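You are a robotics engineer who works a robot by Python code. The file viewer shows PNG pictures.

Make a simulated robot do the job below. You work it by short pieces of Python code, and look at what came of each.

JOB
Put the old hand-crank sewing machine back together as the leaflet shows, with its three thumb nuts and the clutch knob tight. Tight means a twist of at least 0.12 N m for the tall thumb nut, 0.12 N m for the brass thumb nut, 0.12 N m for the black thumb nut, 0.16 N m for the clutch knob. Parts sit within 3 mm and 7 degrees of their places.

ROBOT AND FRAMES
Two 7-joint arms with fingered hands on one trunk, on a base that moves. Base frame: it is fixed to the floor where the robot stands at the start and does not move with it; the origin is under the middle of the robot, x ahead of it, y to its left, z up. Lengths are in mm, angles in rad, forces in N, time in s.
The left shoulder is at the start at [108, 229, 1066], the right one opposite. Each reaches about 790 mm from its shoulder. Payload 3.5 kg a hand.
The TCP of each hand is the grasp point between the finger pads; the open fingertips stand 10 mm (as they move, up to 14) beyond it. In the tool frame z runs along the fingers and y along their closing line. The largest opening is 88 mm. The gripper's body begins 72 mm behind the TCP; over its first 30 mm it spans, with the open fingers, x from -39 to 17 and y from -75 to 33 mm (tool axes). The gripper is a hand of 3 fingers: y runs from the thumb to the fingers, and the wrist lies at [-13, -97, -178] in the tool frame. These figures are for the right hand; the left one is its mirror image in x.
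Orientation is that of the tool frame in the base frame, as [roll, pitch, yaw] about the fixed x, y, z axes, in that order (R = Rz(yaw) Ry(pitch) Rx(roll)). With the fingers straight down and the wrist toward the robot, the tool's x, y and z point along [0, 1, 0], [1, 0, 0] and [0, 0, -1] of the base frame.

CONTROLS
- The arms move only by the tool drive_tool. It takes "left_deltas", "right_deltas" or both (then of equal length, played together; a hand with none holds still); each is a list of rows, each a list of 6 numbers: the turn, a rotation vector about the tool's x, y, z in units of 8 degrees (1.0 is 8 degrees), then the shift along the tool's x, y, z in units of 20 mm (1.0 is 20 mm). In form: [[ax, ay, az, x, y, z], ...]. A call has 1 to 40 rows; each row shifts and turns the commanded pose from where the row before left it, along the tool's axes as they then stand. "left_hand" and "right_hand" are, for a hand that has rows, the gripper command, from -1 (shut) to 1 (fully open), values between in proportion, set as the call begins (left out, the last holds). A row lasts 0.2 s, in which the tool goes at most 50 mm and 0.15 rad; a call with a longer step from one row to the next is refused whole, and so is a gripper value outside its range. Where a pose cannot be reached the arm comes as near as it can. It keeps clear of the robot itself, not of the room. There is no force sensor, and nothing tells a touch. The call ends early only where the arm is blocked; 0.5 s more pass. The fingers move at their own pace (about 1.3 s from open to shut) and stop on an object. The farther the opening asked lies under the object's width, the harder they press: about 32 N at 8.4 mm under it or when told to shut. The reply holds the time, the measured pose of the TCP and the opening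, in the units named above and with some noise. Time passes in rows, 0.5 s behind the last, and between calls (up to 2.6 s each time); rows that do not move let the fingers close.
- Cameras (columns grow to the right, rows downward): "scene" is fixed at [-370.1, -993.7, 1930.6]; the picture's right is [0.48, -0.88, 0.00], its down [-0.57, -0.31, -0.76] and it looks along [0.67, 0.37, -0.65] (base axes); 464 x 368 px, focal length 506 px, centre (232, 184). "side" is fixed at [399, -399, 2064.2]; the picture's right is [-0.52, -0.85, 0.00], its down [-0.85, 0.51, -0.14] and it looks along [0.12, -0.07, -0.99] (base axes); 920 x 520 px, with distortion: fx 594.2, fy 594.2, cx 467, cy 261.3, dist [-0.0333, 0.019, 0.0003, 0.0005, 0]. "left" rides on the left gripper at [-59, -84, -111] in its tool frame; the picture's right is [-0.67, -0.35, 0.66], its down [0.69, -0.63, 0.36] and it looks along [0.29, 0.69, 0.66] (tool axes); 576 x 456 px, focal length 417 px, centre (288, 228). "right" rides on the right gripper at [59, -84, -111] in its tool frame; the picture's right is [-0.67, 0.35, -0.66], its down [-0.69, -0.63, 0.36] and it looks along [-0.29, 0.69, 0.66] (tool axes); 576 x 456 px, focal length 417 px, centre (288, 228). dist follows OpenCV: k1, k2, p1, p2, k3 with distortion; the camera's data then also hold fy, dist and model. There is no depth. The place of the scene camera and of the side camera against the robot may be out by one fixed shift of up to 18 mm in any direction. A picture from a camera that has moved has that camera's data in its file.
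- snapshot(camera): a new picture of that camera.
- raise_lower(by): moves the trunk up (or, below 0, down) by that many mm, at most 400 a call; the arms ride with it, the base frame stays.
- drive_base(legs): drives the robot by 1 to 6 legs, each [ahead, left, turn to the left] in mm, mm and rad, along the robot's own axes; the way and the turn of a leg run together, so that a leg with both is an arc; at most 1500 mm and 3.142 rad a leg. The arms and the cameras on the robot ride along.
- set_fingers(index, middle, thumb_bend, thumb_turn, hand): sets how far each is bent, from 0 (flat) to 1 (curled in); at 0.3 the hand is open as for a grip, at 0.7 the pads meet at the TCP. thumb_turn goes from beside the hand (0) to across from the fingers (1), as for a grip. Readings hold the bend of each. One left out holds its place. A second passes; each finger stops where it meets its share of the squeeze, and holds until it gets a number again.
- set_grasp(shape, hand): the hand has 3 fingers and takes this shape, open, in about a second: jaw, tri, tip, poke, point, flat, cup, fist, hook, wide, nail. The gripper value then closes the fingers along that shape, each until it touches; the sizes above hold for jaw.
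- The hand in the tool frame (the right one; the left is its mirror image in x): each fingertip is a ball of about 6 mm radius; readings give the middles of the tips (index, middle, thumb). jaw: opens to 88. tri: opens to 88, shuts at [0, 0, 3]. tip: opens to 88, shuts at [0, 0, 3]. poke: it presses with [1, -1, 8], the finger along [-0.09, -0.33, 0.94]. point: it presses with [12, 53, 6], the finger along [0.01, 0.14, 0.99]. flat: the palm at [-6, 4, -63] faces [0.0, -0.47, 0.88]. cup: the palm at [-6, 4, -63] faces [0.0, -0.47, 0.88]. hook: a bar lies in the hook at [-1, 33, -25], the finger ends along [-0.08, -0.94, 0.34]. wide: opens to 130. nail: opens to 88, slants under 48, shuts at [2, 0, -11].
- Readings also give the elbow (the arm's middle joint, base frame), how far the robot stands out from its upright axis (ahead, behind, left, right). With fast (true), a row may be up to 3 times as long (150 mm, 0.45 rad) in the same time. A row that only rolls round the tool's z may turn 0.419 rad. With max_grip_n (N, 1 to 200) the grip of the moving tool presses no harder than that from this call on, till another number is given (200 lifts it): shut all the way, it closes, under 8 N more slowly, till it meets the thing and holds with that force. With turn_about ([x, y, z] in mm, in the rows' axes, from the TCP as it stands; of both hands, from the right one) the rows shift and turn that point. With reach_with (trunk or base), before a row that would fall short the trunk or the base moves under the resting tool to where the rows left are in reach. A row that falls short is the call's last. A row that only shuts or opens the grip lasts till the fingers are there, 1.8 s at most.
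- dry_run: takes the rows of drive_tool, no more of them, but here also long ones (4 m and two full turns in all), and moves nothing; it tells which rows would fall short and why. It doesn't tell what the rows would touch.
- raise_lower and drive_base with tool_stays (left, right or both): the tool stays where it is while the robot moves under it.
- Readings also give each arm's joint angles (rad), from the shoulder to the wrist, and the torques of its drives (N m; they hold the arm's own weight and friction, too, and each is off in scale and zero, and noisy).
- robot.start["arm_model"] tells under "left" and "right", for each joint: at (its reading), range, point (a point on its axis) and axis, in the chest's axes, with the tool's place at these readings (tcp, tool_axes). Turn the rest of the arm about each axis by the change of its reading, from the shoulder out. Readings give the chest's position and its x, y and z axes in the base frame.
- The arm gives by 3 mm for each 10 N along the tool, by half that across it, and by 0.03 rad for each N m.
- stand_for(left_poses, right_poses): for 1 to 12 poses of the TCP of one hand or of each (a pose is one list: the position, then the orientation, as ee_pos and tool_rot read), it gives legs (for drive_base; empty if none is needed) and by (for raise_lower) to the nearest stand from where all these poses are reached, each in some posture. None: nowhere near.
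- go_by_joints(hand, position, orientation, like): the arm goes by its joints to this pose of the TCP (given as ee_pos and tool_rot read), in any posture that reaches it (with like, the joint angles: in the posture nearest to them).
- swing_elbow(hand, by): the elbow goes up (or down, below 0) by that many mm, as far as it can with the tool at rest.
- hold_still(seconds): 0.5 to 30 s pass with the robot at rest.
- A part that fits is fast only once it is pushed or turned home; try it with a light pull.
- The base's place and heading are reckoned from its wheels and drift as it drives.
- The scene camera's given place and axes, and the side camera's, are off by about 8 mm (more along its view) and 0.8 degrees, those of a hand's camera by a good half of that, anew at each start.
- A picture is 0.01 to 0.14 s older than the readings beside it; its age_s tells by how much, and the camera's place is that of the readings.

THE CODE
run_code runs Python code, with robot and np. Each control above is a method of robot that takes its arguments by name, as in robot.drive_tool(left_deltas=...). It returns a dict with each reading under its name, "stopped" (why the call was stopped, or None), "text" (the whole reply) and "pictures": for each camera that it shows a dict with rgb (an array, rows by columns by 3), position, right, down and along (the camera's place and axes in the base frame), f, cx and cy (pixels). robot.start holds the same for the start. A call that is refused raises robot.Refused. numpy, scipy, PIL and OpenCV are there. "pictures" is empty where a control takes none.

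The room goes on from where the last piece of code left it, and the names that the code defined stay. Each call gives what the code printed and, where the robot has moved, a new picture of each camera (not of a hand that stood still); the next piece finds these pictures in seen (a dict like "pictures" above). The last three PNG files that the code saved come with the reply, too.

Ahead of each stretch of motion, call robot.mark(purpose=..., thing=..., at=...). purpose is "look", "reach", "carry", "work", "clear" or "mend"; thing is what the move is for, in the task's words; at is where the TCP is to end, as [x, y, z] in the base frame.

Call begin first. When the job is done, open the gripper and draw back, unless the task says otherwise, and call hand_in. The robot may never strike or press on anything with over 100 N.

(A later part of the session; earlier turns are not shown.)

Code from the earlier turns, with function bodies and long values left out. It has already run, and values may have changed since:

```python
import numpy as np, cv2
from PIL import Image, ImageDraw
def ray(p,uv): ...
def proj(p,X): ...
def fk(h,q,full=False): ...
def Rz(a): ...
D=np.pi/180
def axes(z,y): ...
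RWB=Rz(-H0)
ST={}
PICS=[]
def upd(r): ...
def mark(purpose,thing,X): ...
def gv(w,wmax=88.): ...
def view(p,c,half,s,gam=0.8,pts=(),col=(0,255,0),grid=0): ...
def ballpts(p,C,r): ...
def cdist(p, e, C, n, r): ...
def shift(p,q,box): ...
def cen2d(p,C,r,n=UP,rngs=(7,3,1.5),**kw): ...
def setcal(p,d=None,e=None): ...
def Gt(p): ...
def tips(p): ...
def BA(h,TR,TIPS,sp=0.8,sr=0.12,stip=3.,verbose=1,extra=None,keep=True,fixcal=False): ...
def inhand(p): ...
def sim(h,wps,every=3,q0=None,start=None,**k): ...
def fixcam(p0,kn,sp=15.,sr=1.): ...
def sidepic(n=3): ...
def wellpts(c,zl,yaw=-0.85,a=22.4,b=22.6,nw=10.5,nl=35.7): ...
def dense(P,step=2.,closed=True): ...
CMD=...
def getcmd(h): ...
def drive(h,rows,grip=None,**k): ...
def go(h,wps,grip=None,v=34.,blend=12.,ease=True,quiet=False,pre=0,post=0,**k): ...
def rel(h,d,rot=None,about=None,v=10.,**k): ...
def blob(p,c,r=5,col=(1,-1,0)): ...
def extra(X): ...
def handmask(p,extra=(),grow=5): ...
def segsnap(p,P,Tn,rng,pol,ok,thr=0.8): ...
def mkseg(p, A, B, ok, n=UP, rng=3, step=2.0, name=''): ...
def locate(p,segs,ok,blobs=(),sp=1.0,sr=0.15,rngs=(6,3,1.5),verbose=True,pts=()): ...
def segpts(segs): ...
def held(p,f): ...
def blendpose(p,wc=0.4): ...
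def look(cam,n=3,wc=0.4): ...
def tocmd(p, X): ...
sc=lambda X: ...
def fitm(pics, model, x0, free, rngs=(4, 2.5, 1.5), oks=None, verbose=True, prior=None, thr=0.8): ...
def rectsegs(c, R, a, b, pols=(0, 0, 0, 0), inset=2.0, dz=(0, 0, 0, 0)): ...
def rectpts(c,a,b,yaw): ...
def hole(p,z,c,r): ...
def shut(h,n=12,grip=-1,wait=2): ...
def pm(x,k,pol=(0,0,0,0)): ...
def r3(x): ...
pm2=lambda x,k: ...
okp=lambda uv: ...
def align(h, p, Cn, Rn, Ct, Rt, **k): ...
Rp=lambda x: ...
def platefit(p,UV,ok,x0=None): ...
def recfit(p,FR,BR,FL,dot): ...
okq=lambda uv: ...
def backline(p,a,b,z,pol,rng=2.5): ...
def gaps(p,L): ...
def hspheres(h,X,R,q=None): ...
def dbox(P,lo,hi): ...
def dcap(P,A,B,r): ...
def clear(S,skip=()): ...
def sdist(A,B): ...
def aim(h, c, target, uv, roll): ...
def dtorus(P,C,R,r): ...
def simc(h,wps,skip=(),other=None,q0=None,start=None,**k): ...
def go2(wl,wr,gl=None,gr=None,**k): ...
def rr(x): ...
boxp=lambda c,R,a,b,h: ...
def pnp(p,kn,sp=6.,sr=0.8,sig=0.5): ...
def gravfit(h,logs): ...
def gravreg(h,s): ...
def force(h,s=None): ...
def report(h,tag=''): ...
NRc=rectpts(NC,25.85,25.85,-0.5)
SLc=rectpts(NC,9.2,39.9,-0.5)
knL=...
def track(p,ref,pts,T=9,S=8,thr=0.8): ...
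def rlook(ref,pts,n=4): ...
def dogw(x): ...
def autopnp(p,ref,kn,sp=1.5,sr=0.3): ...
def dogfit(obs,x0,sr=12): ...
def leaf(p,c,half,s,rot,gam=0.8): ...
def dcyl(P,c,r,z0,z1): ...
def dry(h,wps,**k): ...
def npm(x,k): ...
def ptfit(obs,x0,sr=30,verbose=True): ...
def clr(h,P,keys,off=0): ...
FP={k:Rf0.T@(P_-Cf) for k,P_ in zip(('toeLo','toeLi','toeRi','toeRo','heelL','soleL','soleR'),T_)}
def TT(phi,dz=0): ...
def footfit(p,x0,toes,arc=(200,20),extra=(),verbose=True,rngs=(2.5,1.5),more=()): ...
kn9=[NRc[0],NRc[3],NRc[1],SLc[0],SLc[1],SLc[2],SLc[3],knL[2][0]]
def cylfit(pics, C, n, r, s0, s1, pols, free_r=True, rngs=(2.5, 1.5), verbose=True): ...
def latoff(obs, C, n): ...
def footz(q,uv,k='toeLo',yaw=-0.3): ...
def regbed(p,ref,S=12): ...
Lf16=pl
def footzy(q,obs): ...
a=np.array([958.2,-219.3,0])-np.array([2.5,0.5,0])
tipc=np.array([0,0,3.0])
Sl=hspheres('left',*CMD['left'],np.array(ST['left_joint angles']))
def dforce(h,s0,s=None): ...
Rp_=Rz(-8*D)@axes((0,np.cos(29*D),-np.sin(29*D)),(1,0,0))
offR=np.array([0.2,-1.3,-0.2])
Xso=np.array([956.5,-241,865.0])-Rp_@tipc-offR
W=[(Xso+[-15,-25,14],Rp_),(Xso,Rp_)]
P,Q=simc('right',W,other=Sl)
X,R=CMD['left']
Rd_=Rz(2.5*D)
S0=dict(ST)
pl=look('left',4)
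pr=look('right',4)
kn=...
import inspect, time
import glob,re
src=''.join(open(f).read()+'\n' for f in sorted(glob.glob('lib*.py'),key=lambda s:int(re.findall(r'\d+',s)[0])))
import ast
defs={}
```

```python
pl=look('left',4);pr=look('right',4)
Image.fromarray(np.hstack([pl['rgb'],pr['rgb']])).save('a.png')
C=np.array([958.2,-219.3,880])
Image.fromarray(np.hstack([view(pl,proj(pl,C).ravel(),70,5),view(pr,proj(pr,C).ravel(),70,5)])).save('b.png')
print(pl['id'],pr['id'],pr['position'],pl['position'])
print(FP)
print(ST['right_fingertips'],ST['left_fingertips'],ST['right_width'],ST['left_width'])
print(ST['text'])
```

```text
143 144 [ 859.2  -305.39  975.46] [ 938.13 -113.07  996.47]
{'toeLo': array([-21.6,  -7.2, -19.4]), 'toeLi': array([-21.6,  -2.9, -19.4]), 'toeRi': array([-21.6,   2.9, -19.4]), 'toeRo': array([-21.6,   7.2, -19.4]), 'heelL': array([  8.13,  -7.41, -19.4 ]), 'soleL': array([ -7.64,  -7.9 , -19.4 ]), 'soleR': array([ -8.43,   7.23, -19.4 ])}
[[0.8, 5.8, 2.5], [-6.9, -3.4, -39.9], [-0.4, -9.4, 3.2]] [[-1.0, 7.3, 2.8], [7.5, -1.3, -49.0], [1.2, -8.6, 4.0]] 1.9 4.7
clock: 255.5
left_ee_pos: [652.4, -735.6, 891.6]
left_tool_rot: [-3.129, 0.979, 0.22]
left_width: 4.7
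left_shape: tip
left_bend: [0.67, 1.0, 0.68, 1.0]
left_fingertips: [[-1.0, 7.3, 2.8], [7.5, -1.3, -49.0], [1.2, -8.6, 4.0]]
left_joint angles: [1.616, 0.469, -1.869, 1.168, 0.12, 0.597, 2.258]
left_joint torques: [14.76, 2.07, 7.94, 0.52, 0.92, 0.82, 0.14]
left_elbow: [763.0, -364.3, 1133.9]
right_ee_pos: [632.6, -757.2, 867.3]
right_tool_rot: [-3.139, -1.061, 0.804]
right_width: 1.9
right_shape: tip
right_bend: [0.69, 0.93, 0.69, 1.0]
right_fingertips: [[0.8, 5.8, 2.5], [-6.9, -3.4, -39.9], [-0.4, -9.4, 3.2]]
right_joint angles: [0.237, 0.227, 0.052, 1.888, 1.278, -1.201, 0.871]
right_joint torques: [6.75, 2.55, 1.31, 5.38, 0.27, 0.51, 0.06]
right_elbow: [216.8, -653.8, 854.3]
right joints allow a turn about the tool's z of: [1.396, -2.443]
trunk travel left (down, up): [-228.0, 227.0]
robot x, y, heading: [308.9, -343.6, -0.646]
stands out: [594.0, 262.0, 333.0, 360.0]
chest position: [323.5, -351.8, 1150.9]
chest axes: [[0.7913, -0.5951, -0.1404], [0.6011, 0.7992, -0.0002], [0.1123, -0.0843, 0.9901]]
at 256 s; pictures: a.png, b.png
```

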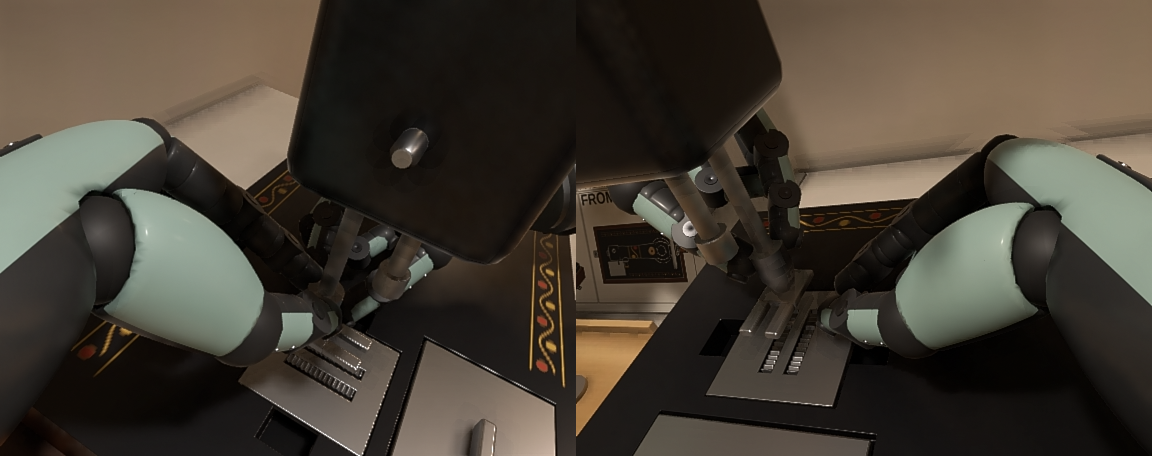

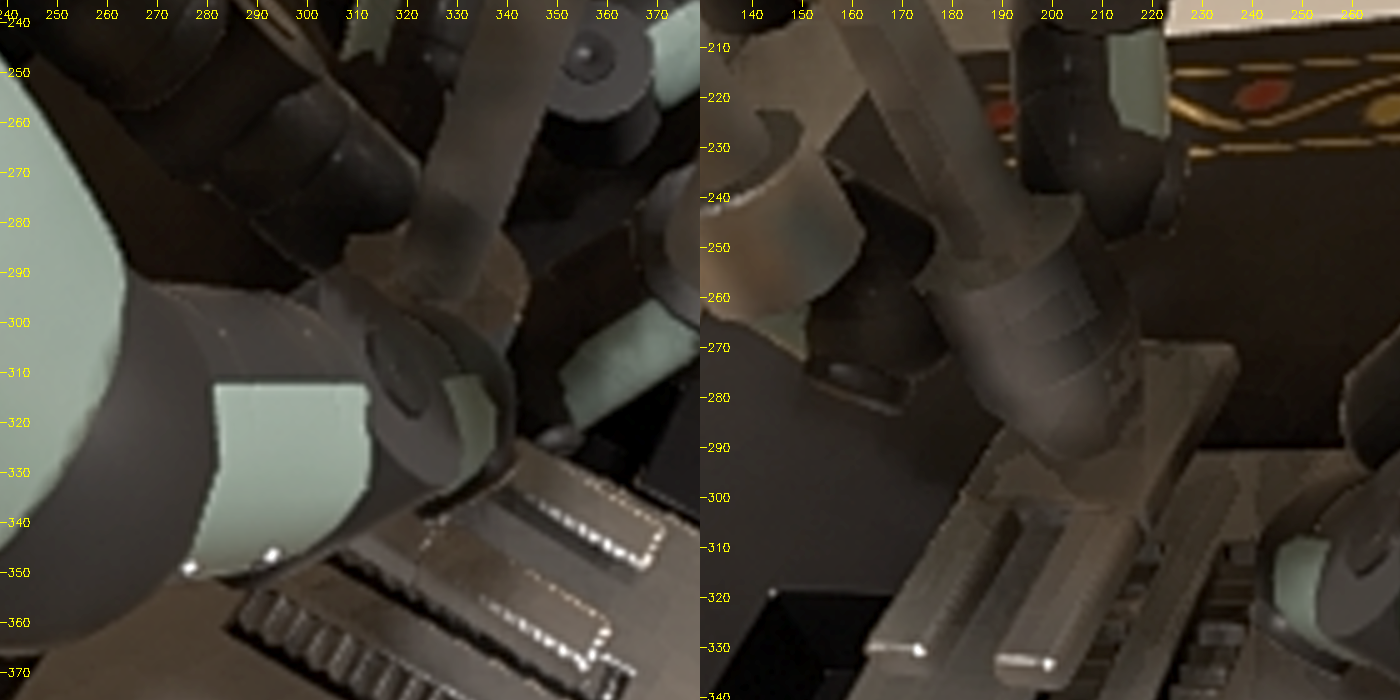

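```python
X,R=CMD['right']
mark('reach','presser foot',X+[1.5,14,-3.4])
go('right',[(X+[1,7,-3.2],None),(X+[1.5,14,-3.4],None)],v=5,blend=3)
print(dforce('right',S0))
pl=look('left',3);pr=look('right',4)
C=np.array([958.2,-219.3,875])
Image.fromarray(np.hstack([view(pl,proj(pl,C).ravel(),70,5),view(pr,proj(pr,C).ravel(),70,5)])).save('b.png')
```

```text
right t 256.9 cmd [ 957.4 -228.3  863.3] rd [ 0.4 -2.3  2.5] G [ 0.5 -3.5  1.2] rot [-0.1  0.1  0.2] w 2.8 tq [7.0, 1.25, -1.08, 3.92, 0.42, 0.2, -0.09]
[-2.8 -6.2  4. ]
at 257 s; pictures: scene, right, side, b.png
```

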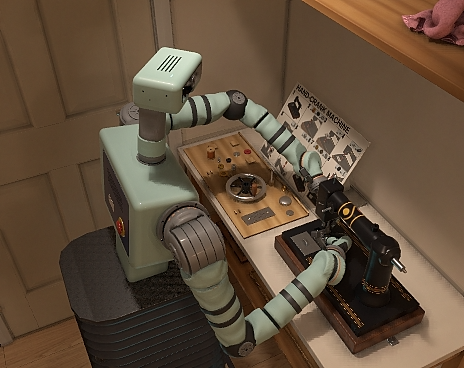

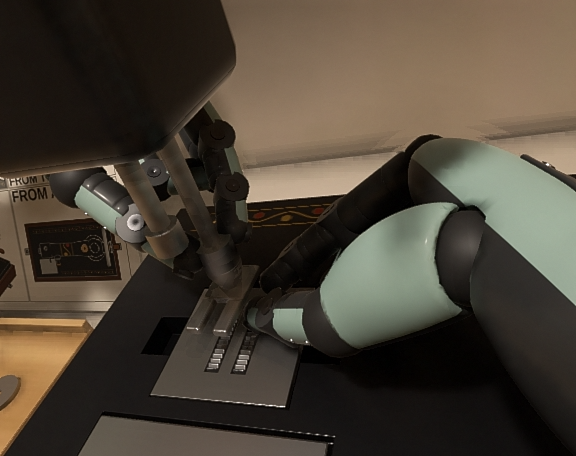

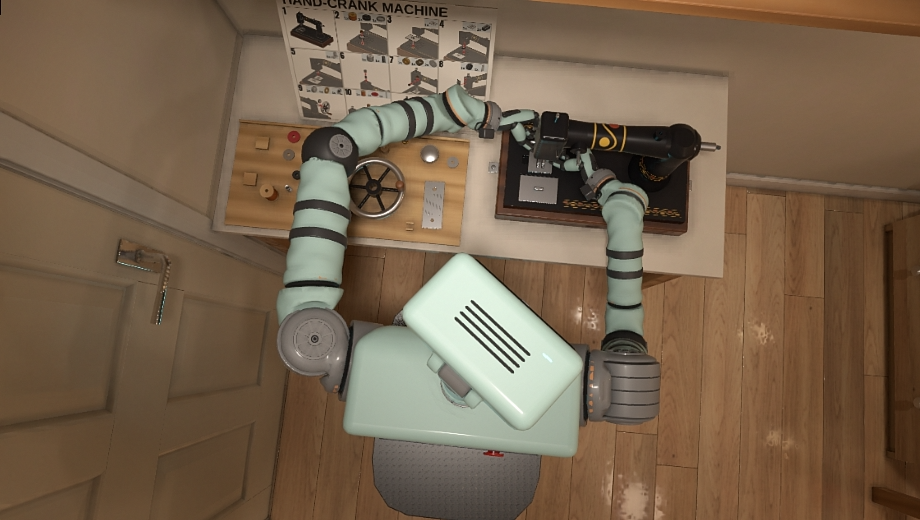

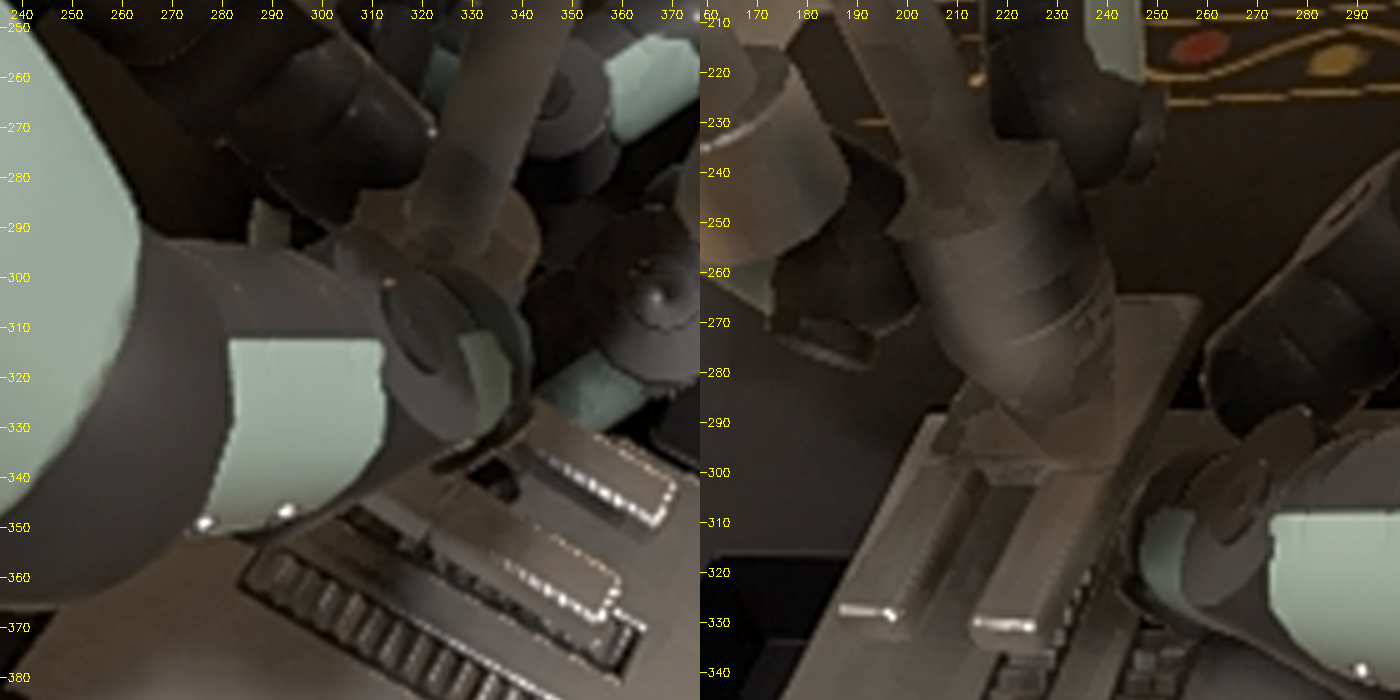

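```python
print(ST['right_fingertips'],ST['right_bend'])
print(knL[:2] if isinstance(knL,list) else type(knL)); print(kn9[:2] if isinstance(kn9,list) else type(kn9))
print('NRc',NRc,'SLc',SLc)
im=view(pr,(230,345),(130,100),4.5,pts=[NRc,SLc,tips(pr)]);Image.fromarray(im).save('a.png')
```

```text
[[0.8, 6.7, 2.6], [-6.9, -3.4, -39.9], [0.5, -8.2, 2.7]] [0.68, 0.93, 0.69, 1.0]
[(array([ 857.05, -175.37,  854.15]), (525.5, 84.8)), (array([ 914.95, -175.93,  854.15]), (420.7, 326))]
[array([ 922.28, -192.43,  854.15]), array([ 921.83, -244.12,  854.15])]
NRc [[ 922.28 -192.43  854.15]
 [ 973.97 -192.88  854.15]
 [ 973.52 -244.57  854.15]
 [ 921.83 -244.12  854.15]] SLc [[ 939.05 -178.52  854.15]
 [ 957.45 -178.68  854.15]
 [ 956.75 -258.48  854.15]
 [ 938.35 -258.32  854.15]]
at 257 s; pictures: a.png
```

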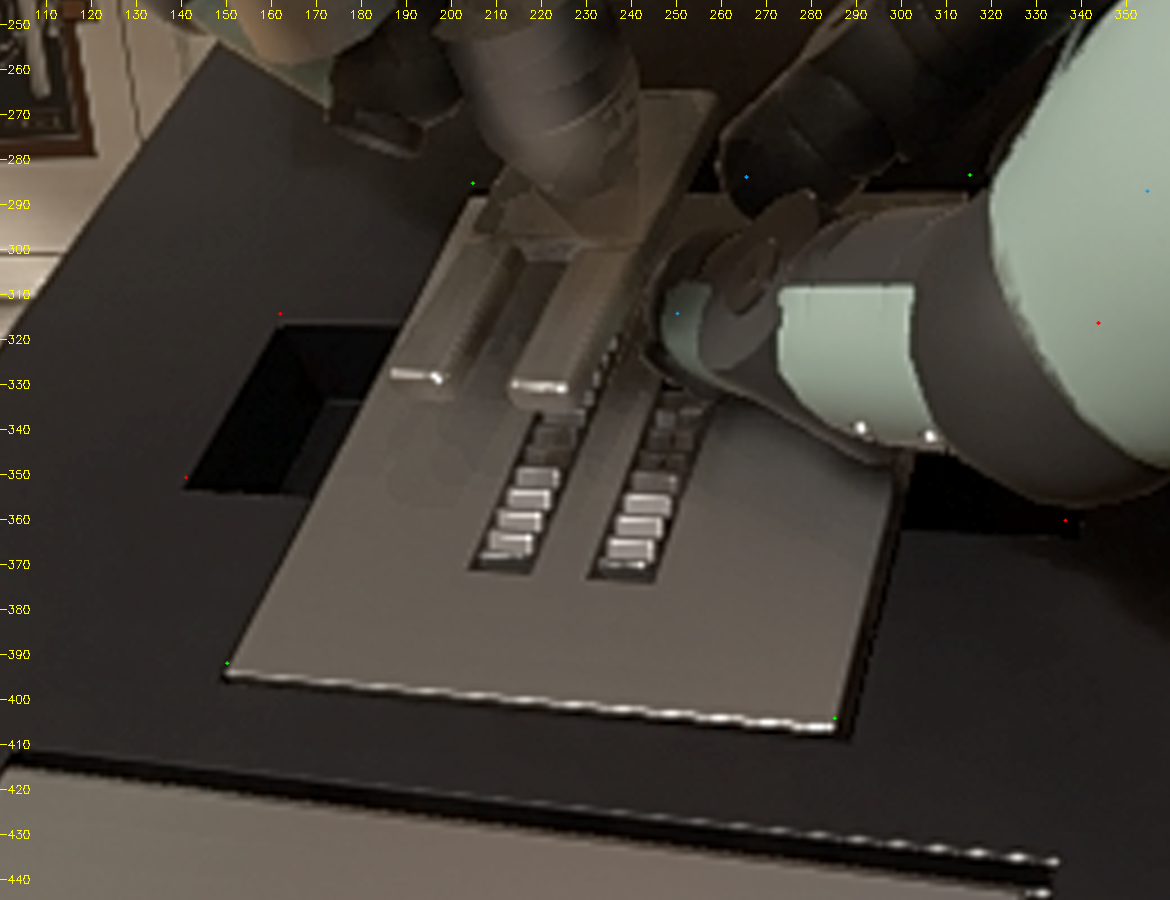

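```python
kn=[(NRc[0],(149.3,395.5)),(NRc[1],(204.3,287.6)),(NRc[2],(315.8,286.3)),(NRc[3],(287.5,407.6)),(SLc[0],(140.5,353.5)),(SLc[1],(161.3,316.8)),(SLc[3],(339,363.5))]
pnp(pr,kn,sp=3,sr=0.5)
print([t.round(1) for t in tips(pr)], Gt(pr)[0])
for t,uv in zip(tips(pr)[::2],[(273.5,280),(259,314)]):
    o,d=ray(pr,uv);print((o+d*np.linalg.norm(t-o)).round(1),np.linalg.norm(t-o))
print(footzy(pr,[('toeLo',(186.7,327.5)),('toeLi',(199,328.5)),('toeRi',(213,330)),('toeRo',(226,330.5))]))
im=view(pr,(250,300),(70,50),8,pts=[ballpts(pr,tips(pr)[0],6) if False else tips(pr)]);Image.fromarray(im).save('a.png')
```

```text
e [-2.11  0.13  0.92 -0.33 -0.55  0.17] [[0.5, 0.0], [0.2, -0.0], [0.4, -0.4], [-0.3, 0.2], [-0.3, 0.1], [-0.0, -0.0], [-0.4, -0.1]]
[array([ 966. , -227.5,  863.9]), array([ 950. , -266.4,  878. ]), array([ 951.2, -225.4,  863.5])] [ 958.93 -229.18  864.43]
[ 967.8 -230.5  864. ] 164.35836932876265
[ 952.1 -228.4  862.5] 156.45531708451009
(array([865.07, -92.  ]), array([ 15.5,  13.6,   7.3,   4.1,  -1.4,  -8.3, -10.6, -16.7]))
at 257 s; pictures: a.png
```

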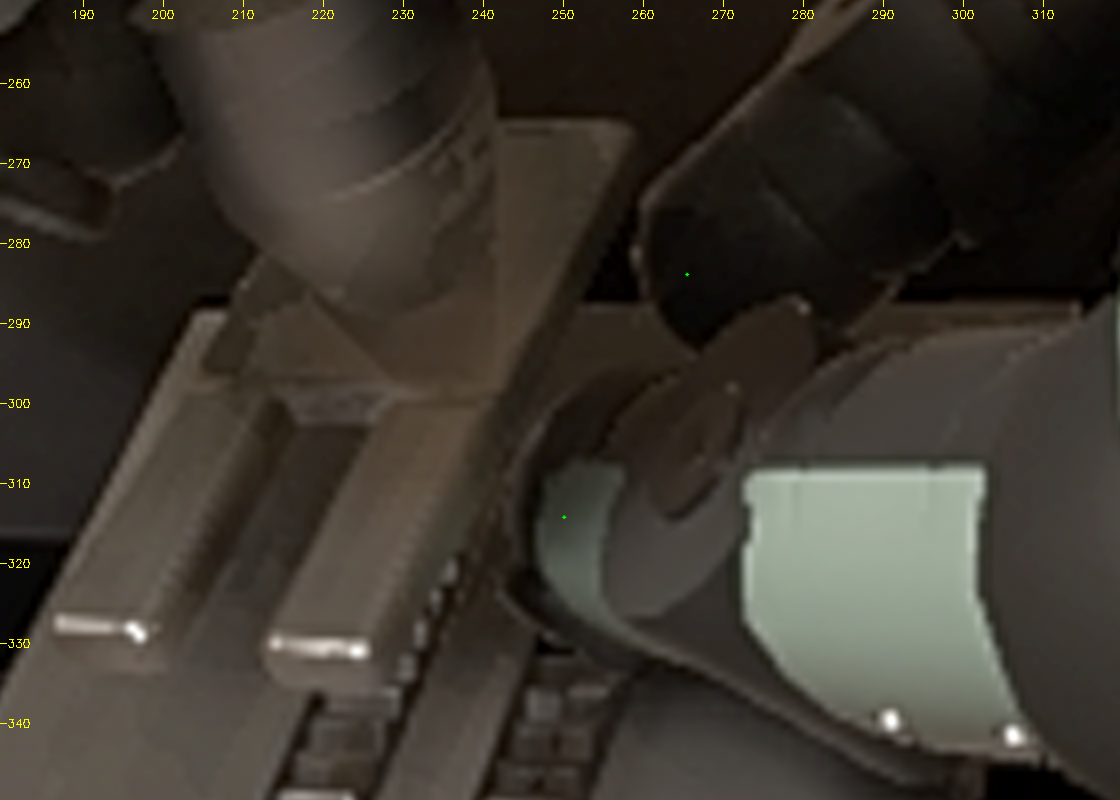

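```python
print(footzy(pr,[('toeRo',(186.7,327.5)),('toeRi',(199,328.5)),('toeLi',(213,330)),('toeLo',(226,330.5))]))
Rq2=pr
X,R=CMD['right']
mark('work','presser foot',X+[4,2,8])
go('right',[(X+[2,0.8,2.2],None),(X+[4,2,2.8],None),(X+[4,2.2,5],None)],v=2.5,blend=1)
print(dforce('right',S0),force('left')[0],ST['right_fingertips'])
pl=look('left',3);pr=look('right',4)
k2=track(pr,Rq2,[k[0] for k in kn],T=7,S=20,thr=0.7);pnp(pr,k2,sp=3,sr=0.5)
C=np.array([958.2,-219.3,875])
Image.fromarray(np.hstack([view(pl,proj(pl,C).ravel(),70,5),view(pr,proj(pr,C).ravel(),70,5)])).save('b.png')
for t,uv in zip(tips(pr)[::2],[(273.5,280),(259,314)]):
    o,d=ray(pr,uv);print((o+d*np.linalg.norm(t-o)).round(1),np.linalg.norm(t-o))
```

```text
(array([892.78,  -5.22]), array([ 1.7, -0.4, -0.1, -0.3,  0.6, -0.3, -1.3,  0.4]))
right t 258.5 cmd [ 961.4 -226.1  868.3] rd [ 0.2 -0.3 -0.5] G [ 1.1 -1.   0.2] rot [-0.2  0.   0.2] w 3.3 tq [8.41, 2.15, 1.2, 6.71, 0.88, 1.05, 0.15]
     elb [ 570. -406.  860.] q [ 0.26  0.26 -0.02  1.88  1.23 -1.13  0.91]
[ 0.6 -1.1 -3.5] [ 1.   8.3 -1.6] [[0.8, 6.7, 2.6], [-6.9, -3.4, -39.9], [-2.0, -8.4, 1.7]]
e [-1.43  0.12  3.14 -0.08 -0.09 -0.39] [[0.1, 0.2], [-0.6, -0.7], [11.3, 9.3], [-0.4, -0.5], [0.2, 0.3], [-0.1, -0.2]]
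[ 972.9 -225.4  866.4] 164.35836932876262
[ 957.2 -223.3  864.9] 156.51089364066627
at 258 s; pictures: scene, right, side, b.png
```

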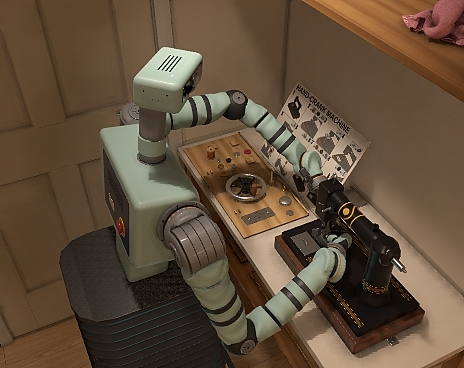

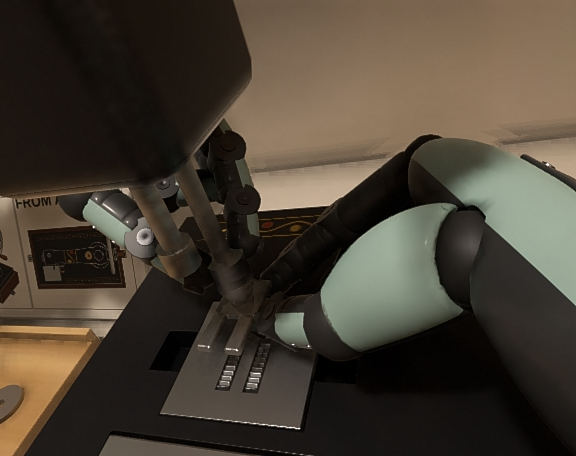

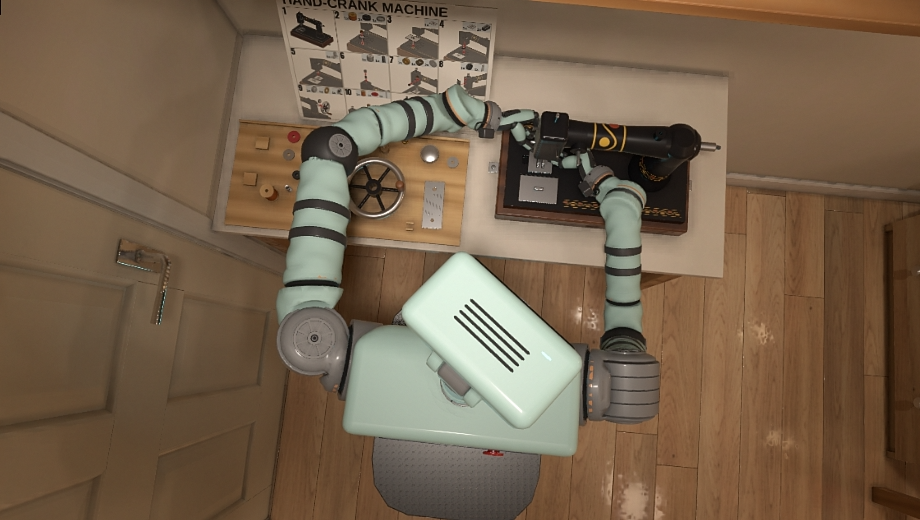

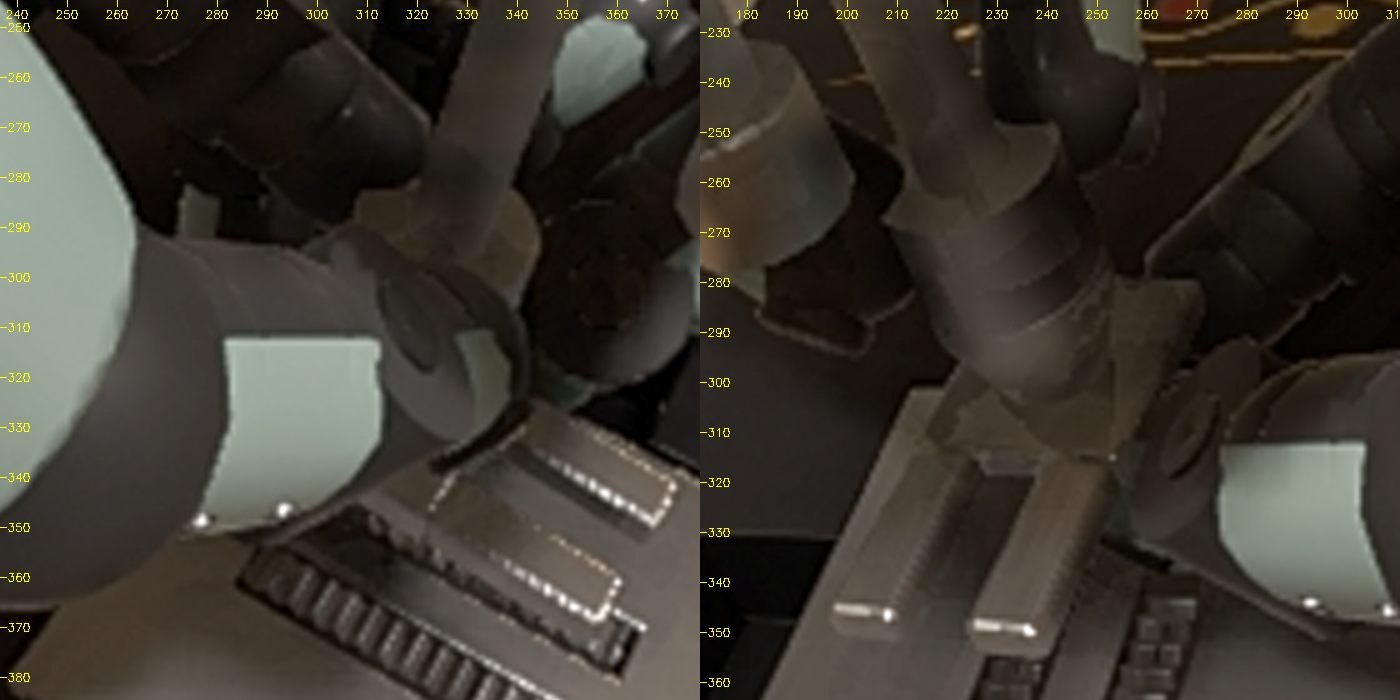

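```python
def fstate():
    global pl,pr
    print('FR',dforce('right',S0),'FL',force('left')[0],ST['right_fingertips'],ST['left_width'])
    pl=look('left',3);pr=look('right',4)
    k2=track(pr,Rq2,[k[0] for i,k in enumerate(kn) if i!=2],T=7,S=20,thr=0.7);pnp(pr,k2,sp=3,sr=0.5)
    C=np.array([958.2,-219.3,878])
    Image.fromarray(np.hstack([view(pl,proj(pl,C).ravel(),70,5),view(pr,proj(pr,C).ravel(),70,5)])).save('b.png')
    print(pl['id'],pr['id'])
rel('right',[0,1.8,4],v=2)
fstate()
```

```text
right t 260.0 cmd [ 961.4 -224.3  872.3] rd [ 0.6 -2.3 -3.4] G [ 0.4 -2.2 -2.8] rot [-0.3  0.1  0.2] w 2.1 tq [11.73, 0.42, 0.43, 9.64, 2.02, 2.0, 0.39]
FR [ 1.2 -4.7 -9.8] FL [ 0.5  9.  -1.3] [[0.8, 6.7, 2.6], [-6.9, -3.4, -39.9], [-2.7, -7.9, 3.0]] 4.7
e [-0.83 -0.01  2.83 -0.13 -0.1   0.06] [[-0.2, 0.1], [-0.5, -0.0], [0.5, -0.1], [0.2, 0.0]]
149 150
at 260 s; pictures: scene, side, b.png
```

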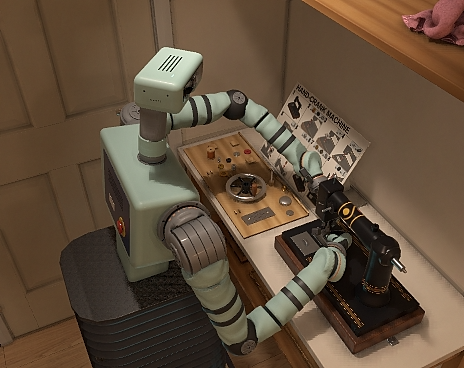

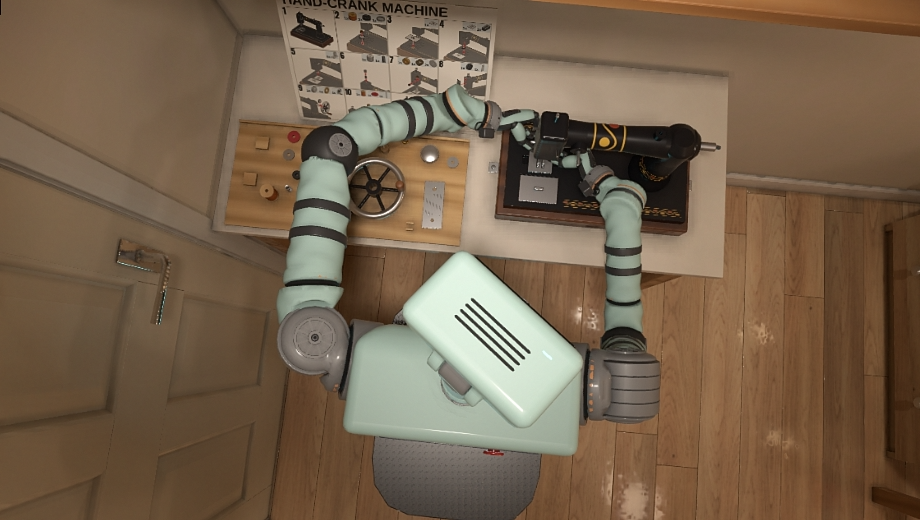

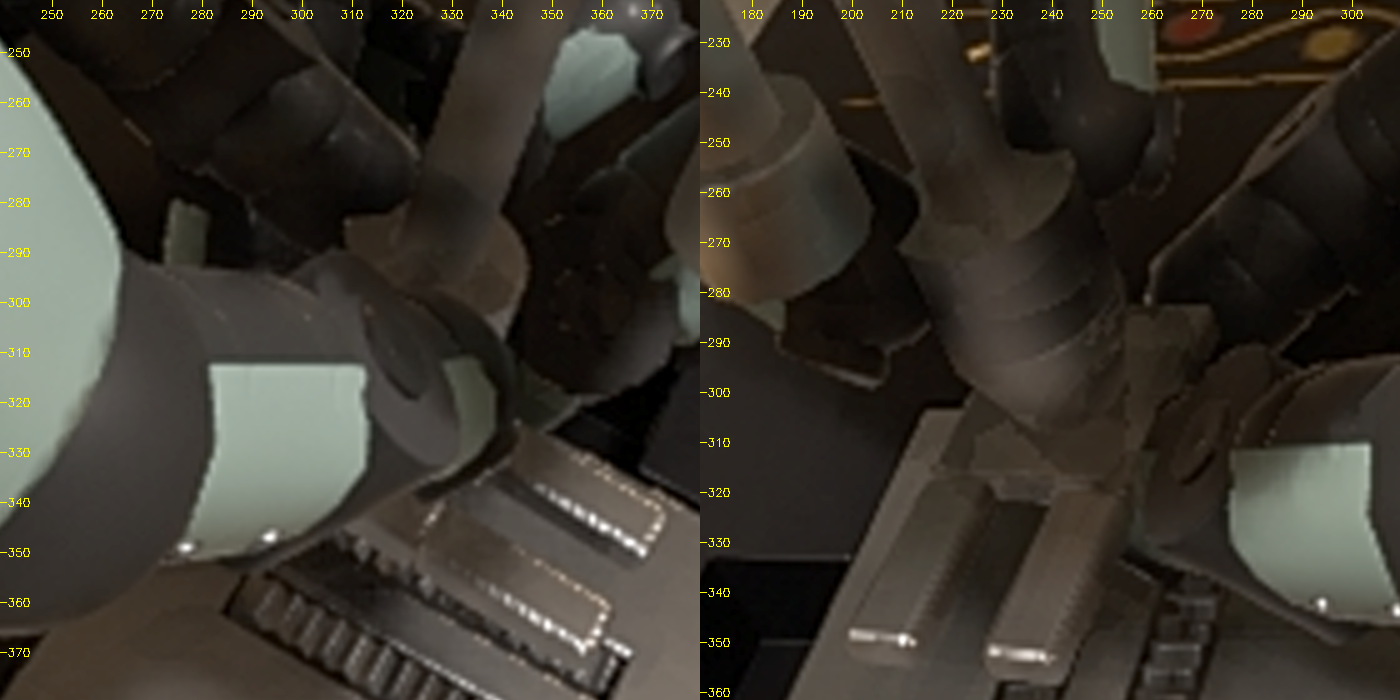

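```python
import os
print([f for f in os.listdir('.') if f.endswith('.png')])
print(len(PICS))
for p in PICS:
    try:
        c=proj(p,np.array([1075,290,880.])).ravel();d=np.linalg.norm(p['position']-[1075,290,880]);fw=(np.array([1075,290,880.])-p['position'])@p['along']
        if fw>0 and 0<c[0]<p['rgb'].shape[1] and 0<c[1]<p['rgb'].shape[0]: print(p['id'],p['cam'],c.round(),round(d),end=' | ')
    except Exception as e: pass
```

```text
(p, c, half, s, rot, gam=0.8)
['a.png', 'c.png', 'b.png']
151
3 left [210. 365.] 358 | 4 left [397. 159.] 311 | 5 left [397. 158.] 311 | 7 side [308.  86.] 1347 | 8 scene [276. 132.] 1858 | 17 side [308.  86.] 1347 | 18 side [308.  86.] 1347 | 25 left [ 40. 284.] 402 | 26 left [ 29. 286.] 404 | 43 left [342.  55.] 242 | 51 side [308.  86.] 1347 | 77 side [308.  86.] 1347 | 78 scene [276. 132.] 1858 | 80 side [308.  86.] 1347 | 81 scene [276. 132.] 1858 | 82 side [308.  86.] 1347 |
at 260 s; pictures: none, as the robot has not moved
```

```python
PI={p['id']:p for p in PICS}
Image.fromarray(np.vstack([np.hstack([PI[3]['rgb'],PI[5]['rgb']]),np.hstack([PI[25]['rgb'],PI[43]['rgb']])])).save('a.png')
```

```text
at 260 s; pictures: a.png
```

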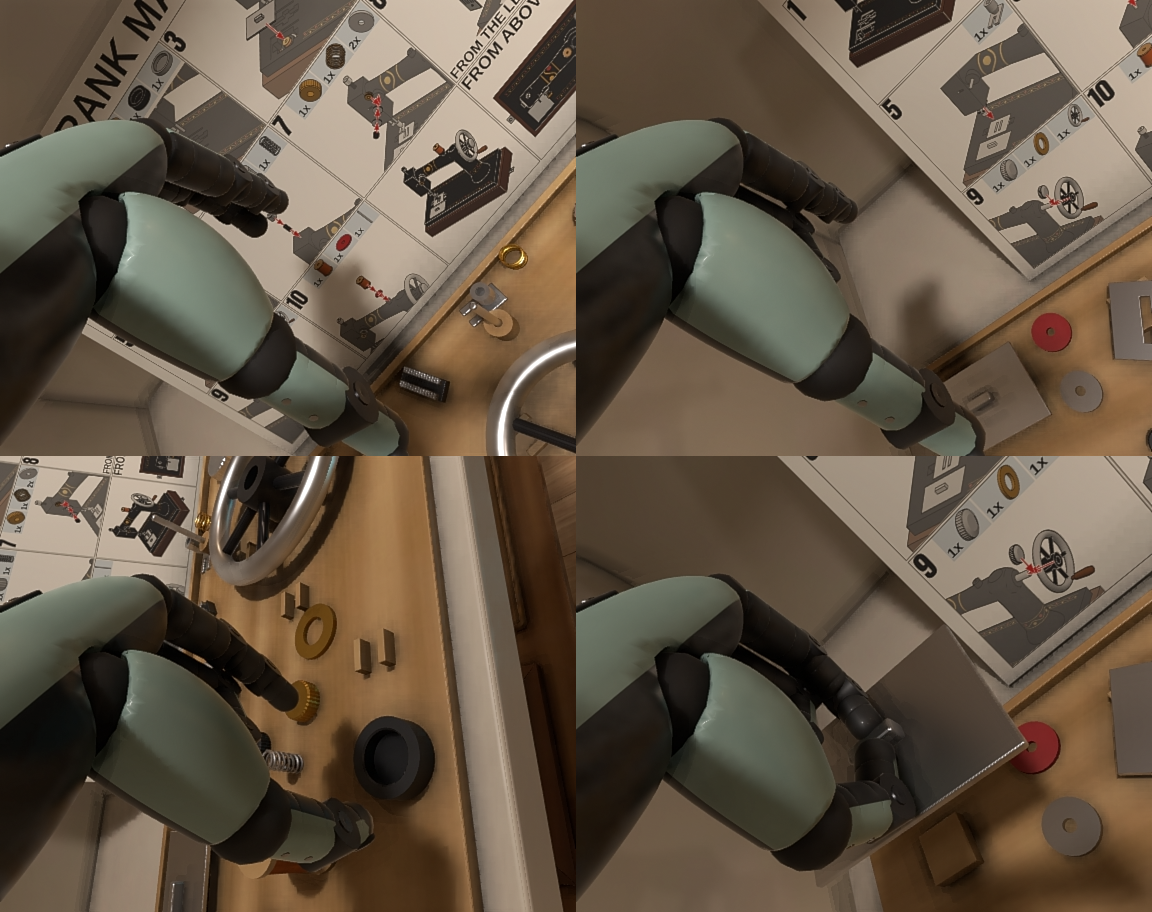

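```python
a=leaf(PI[5],(410,100),75,7,-45);b=leaf(PI[3],(365,95),75,7,-50)
Image.fromarray(a).save('a.png');Image.fromarray(b).save('b.png');Image.fromarray(leaf(PI[43],(445,100),105,5,-45)).save('c.png')
```

```text
at 260 s; pictures: a.png, b.png, c.png
```

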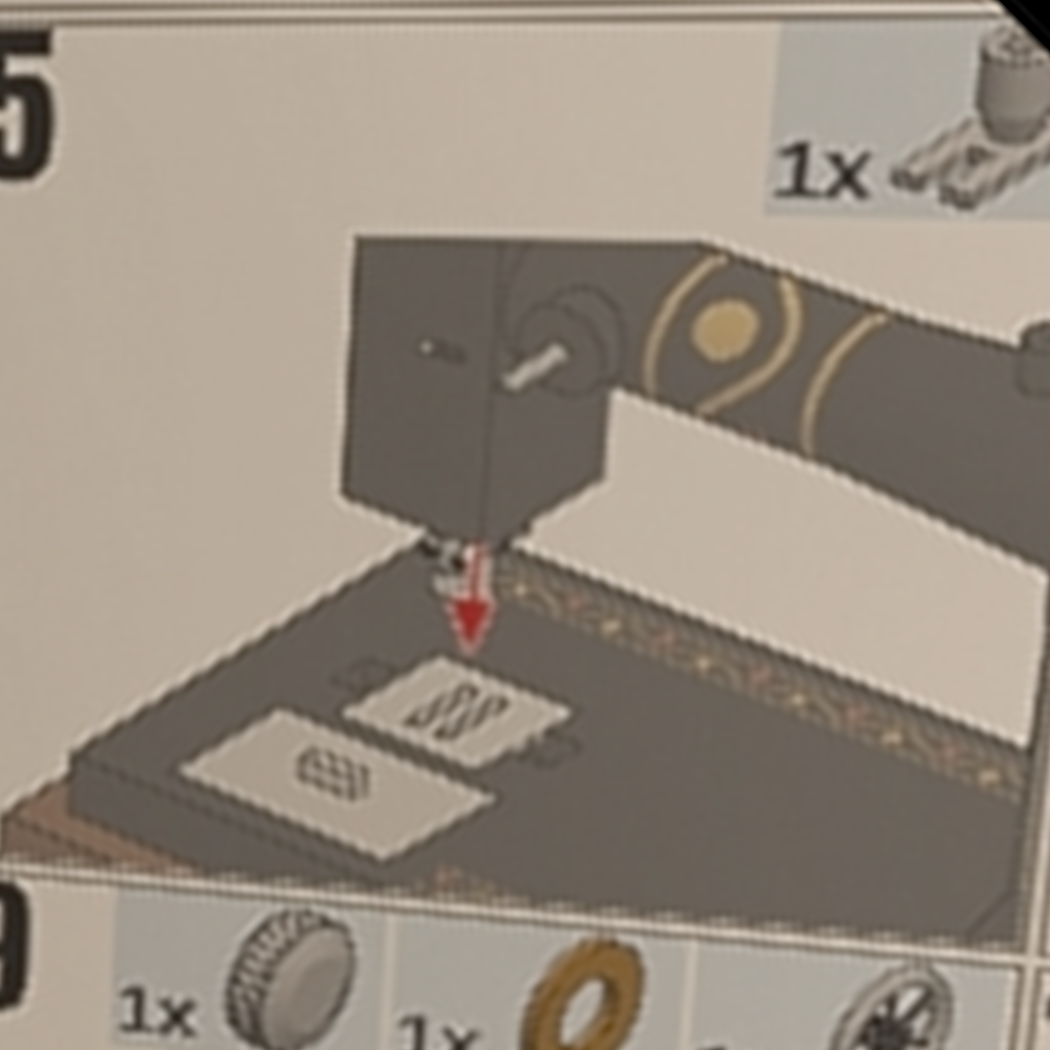

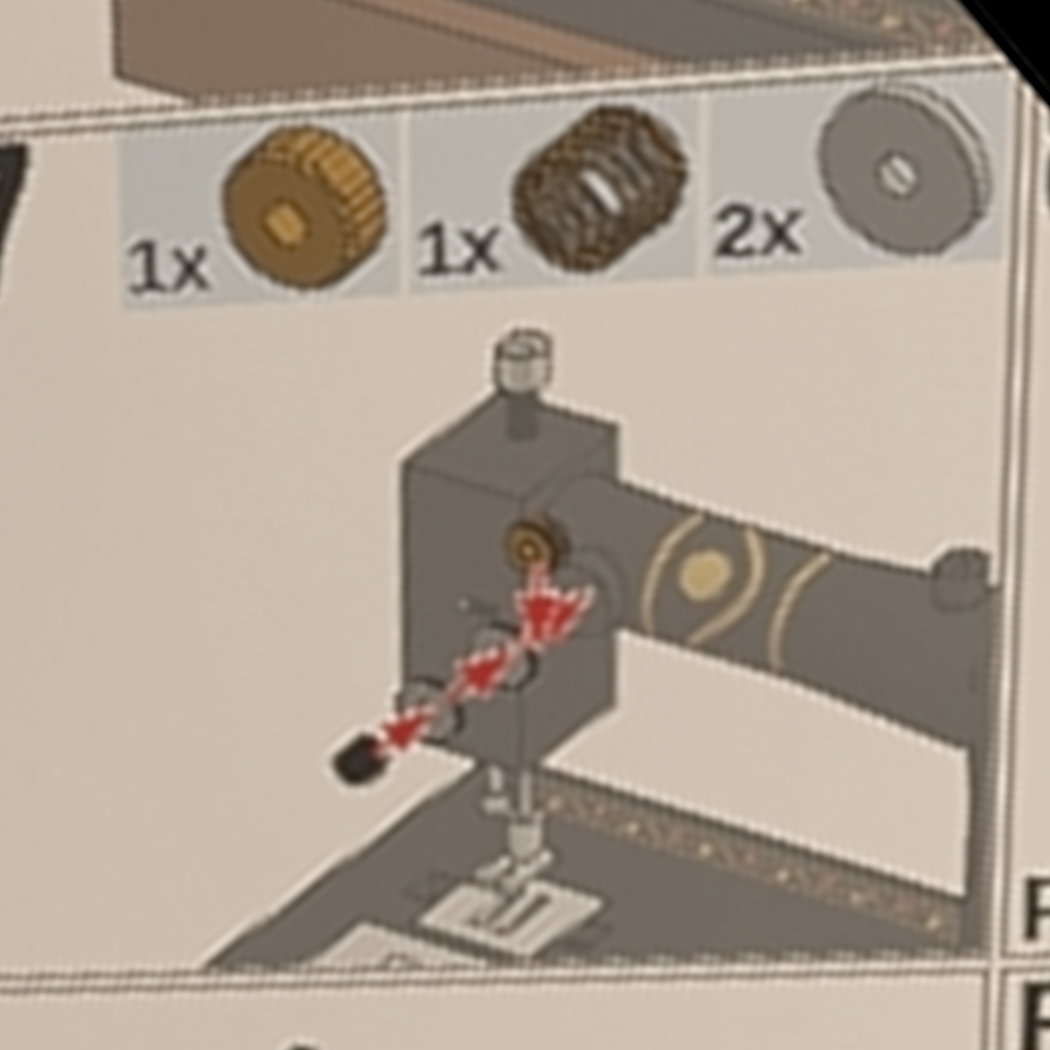

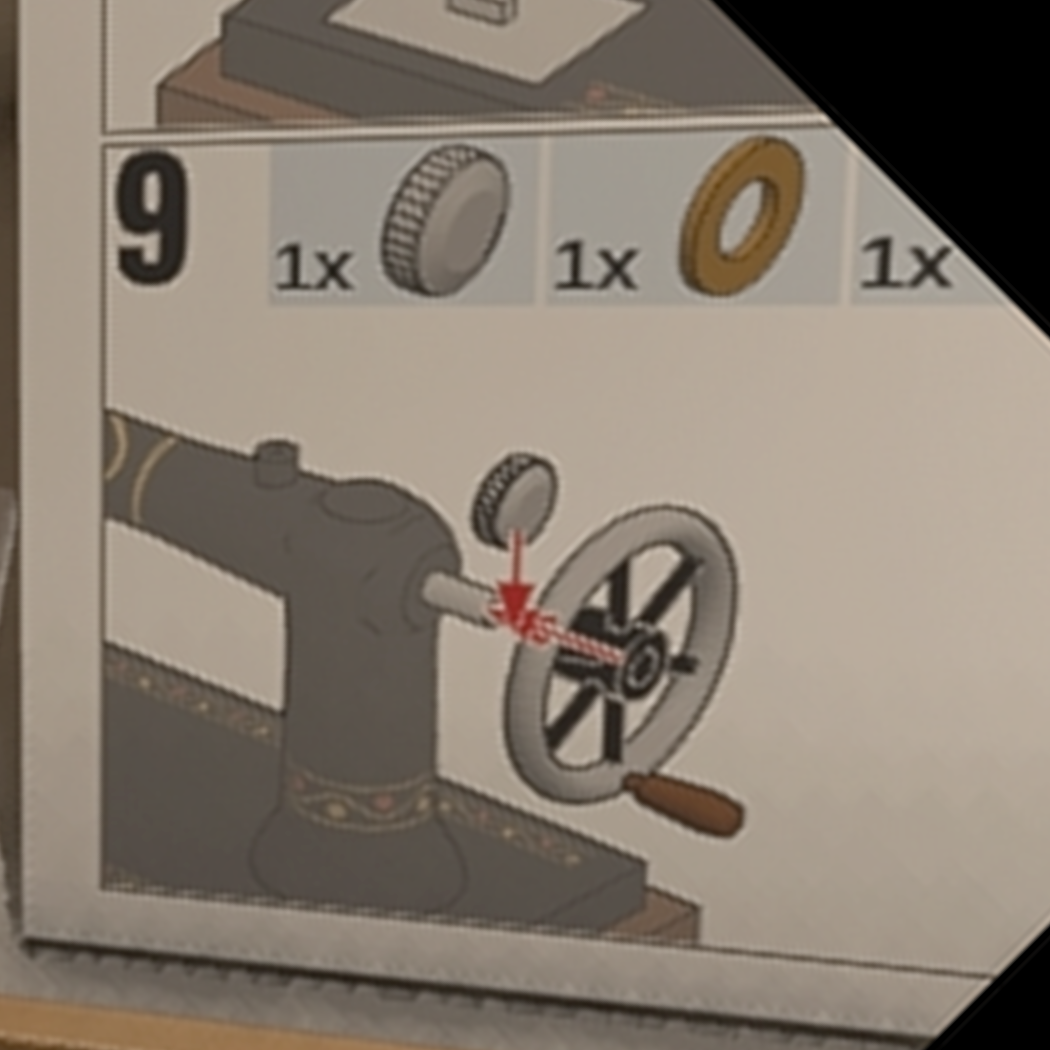

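```python
XL,RL=CMD['left'];XR,RRr=CMD['right']
go2([(XL+[0.3,2.2,0.3],None)],[(XR+[0,1.2,4.5],None)],v=2)
fstate()
```

```text
left t 261.6 cmd [ 958.1 -212.9  892. ] rd [ 3.6 -1.1 -0.8] G [ 2.7  0.1 -1.2] rot [0.3 0.1 0.1] w 5.8 F [ 0.4  6.7 -1.4] t567 [0.83 0.33 0.15]
     elb [ 833.  157. 1137.] q [ 1.62  0.48 -1.87  1.18  0.12  0.59  2.25]
right t 261.6 cmd [ 961.4 -223.1  876.8] rd [ 0.9 -5.  -6.9] G [ 2.1 -2.  -6.2] rot [-0.4  0.1  0.2] w 4.2 tq [14.03, -2.03, 0.35, 13.04, 3.4, 3.27, 0.7]
     elb [ 570. -410.  860.] q [ 0.26  0.26 -0.02  1.9   1.22 -1.15  0.93]
FR [  3.3  -7.1 -18.1] FL [ 0.4  6.7 -1.4] [[0.8, 6.7, 2.6], [-6.9, -3.4, -39.9], [-2.6, -7.8, 1.8]] 5.8
e [ 0.01  0.87  3.67 -0.11 -0.03  0.07] [[-0.1, 0.2], [-0.5, 0.2], [0.4, -0.2], [0.1, -0.2]]
151 152
at 262 s; pictures: scene, side, b.png
```

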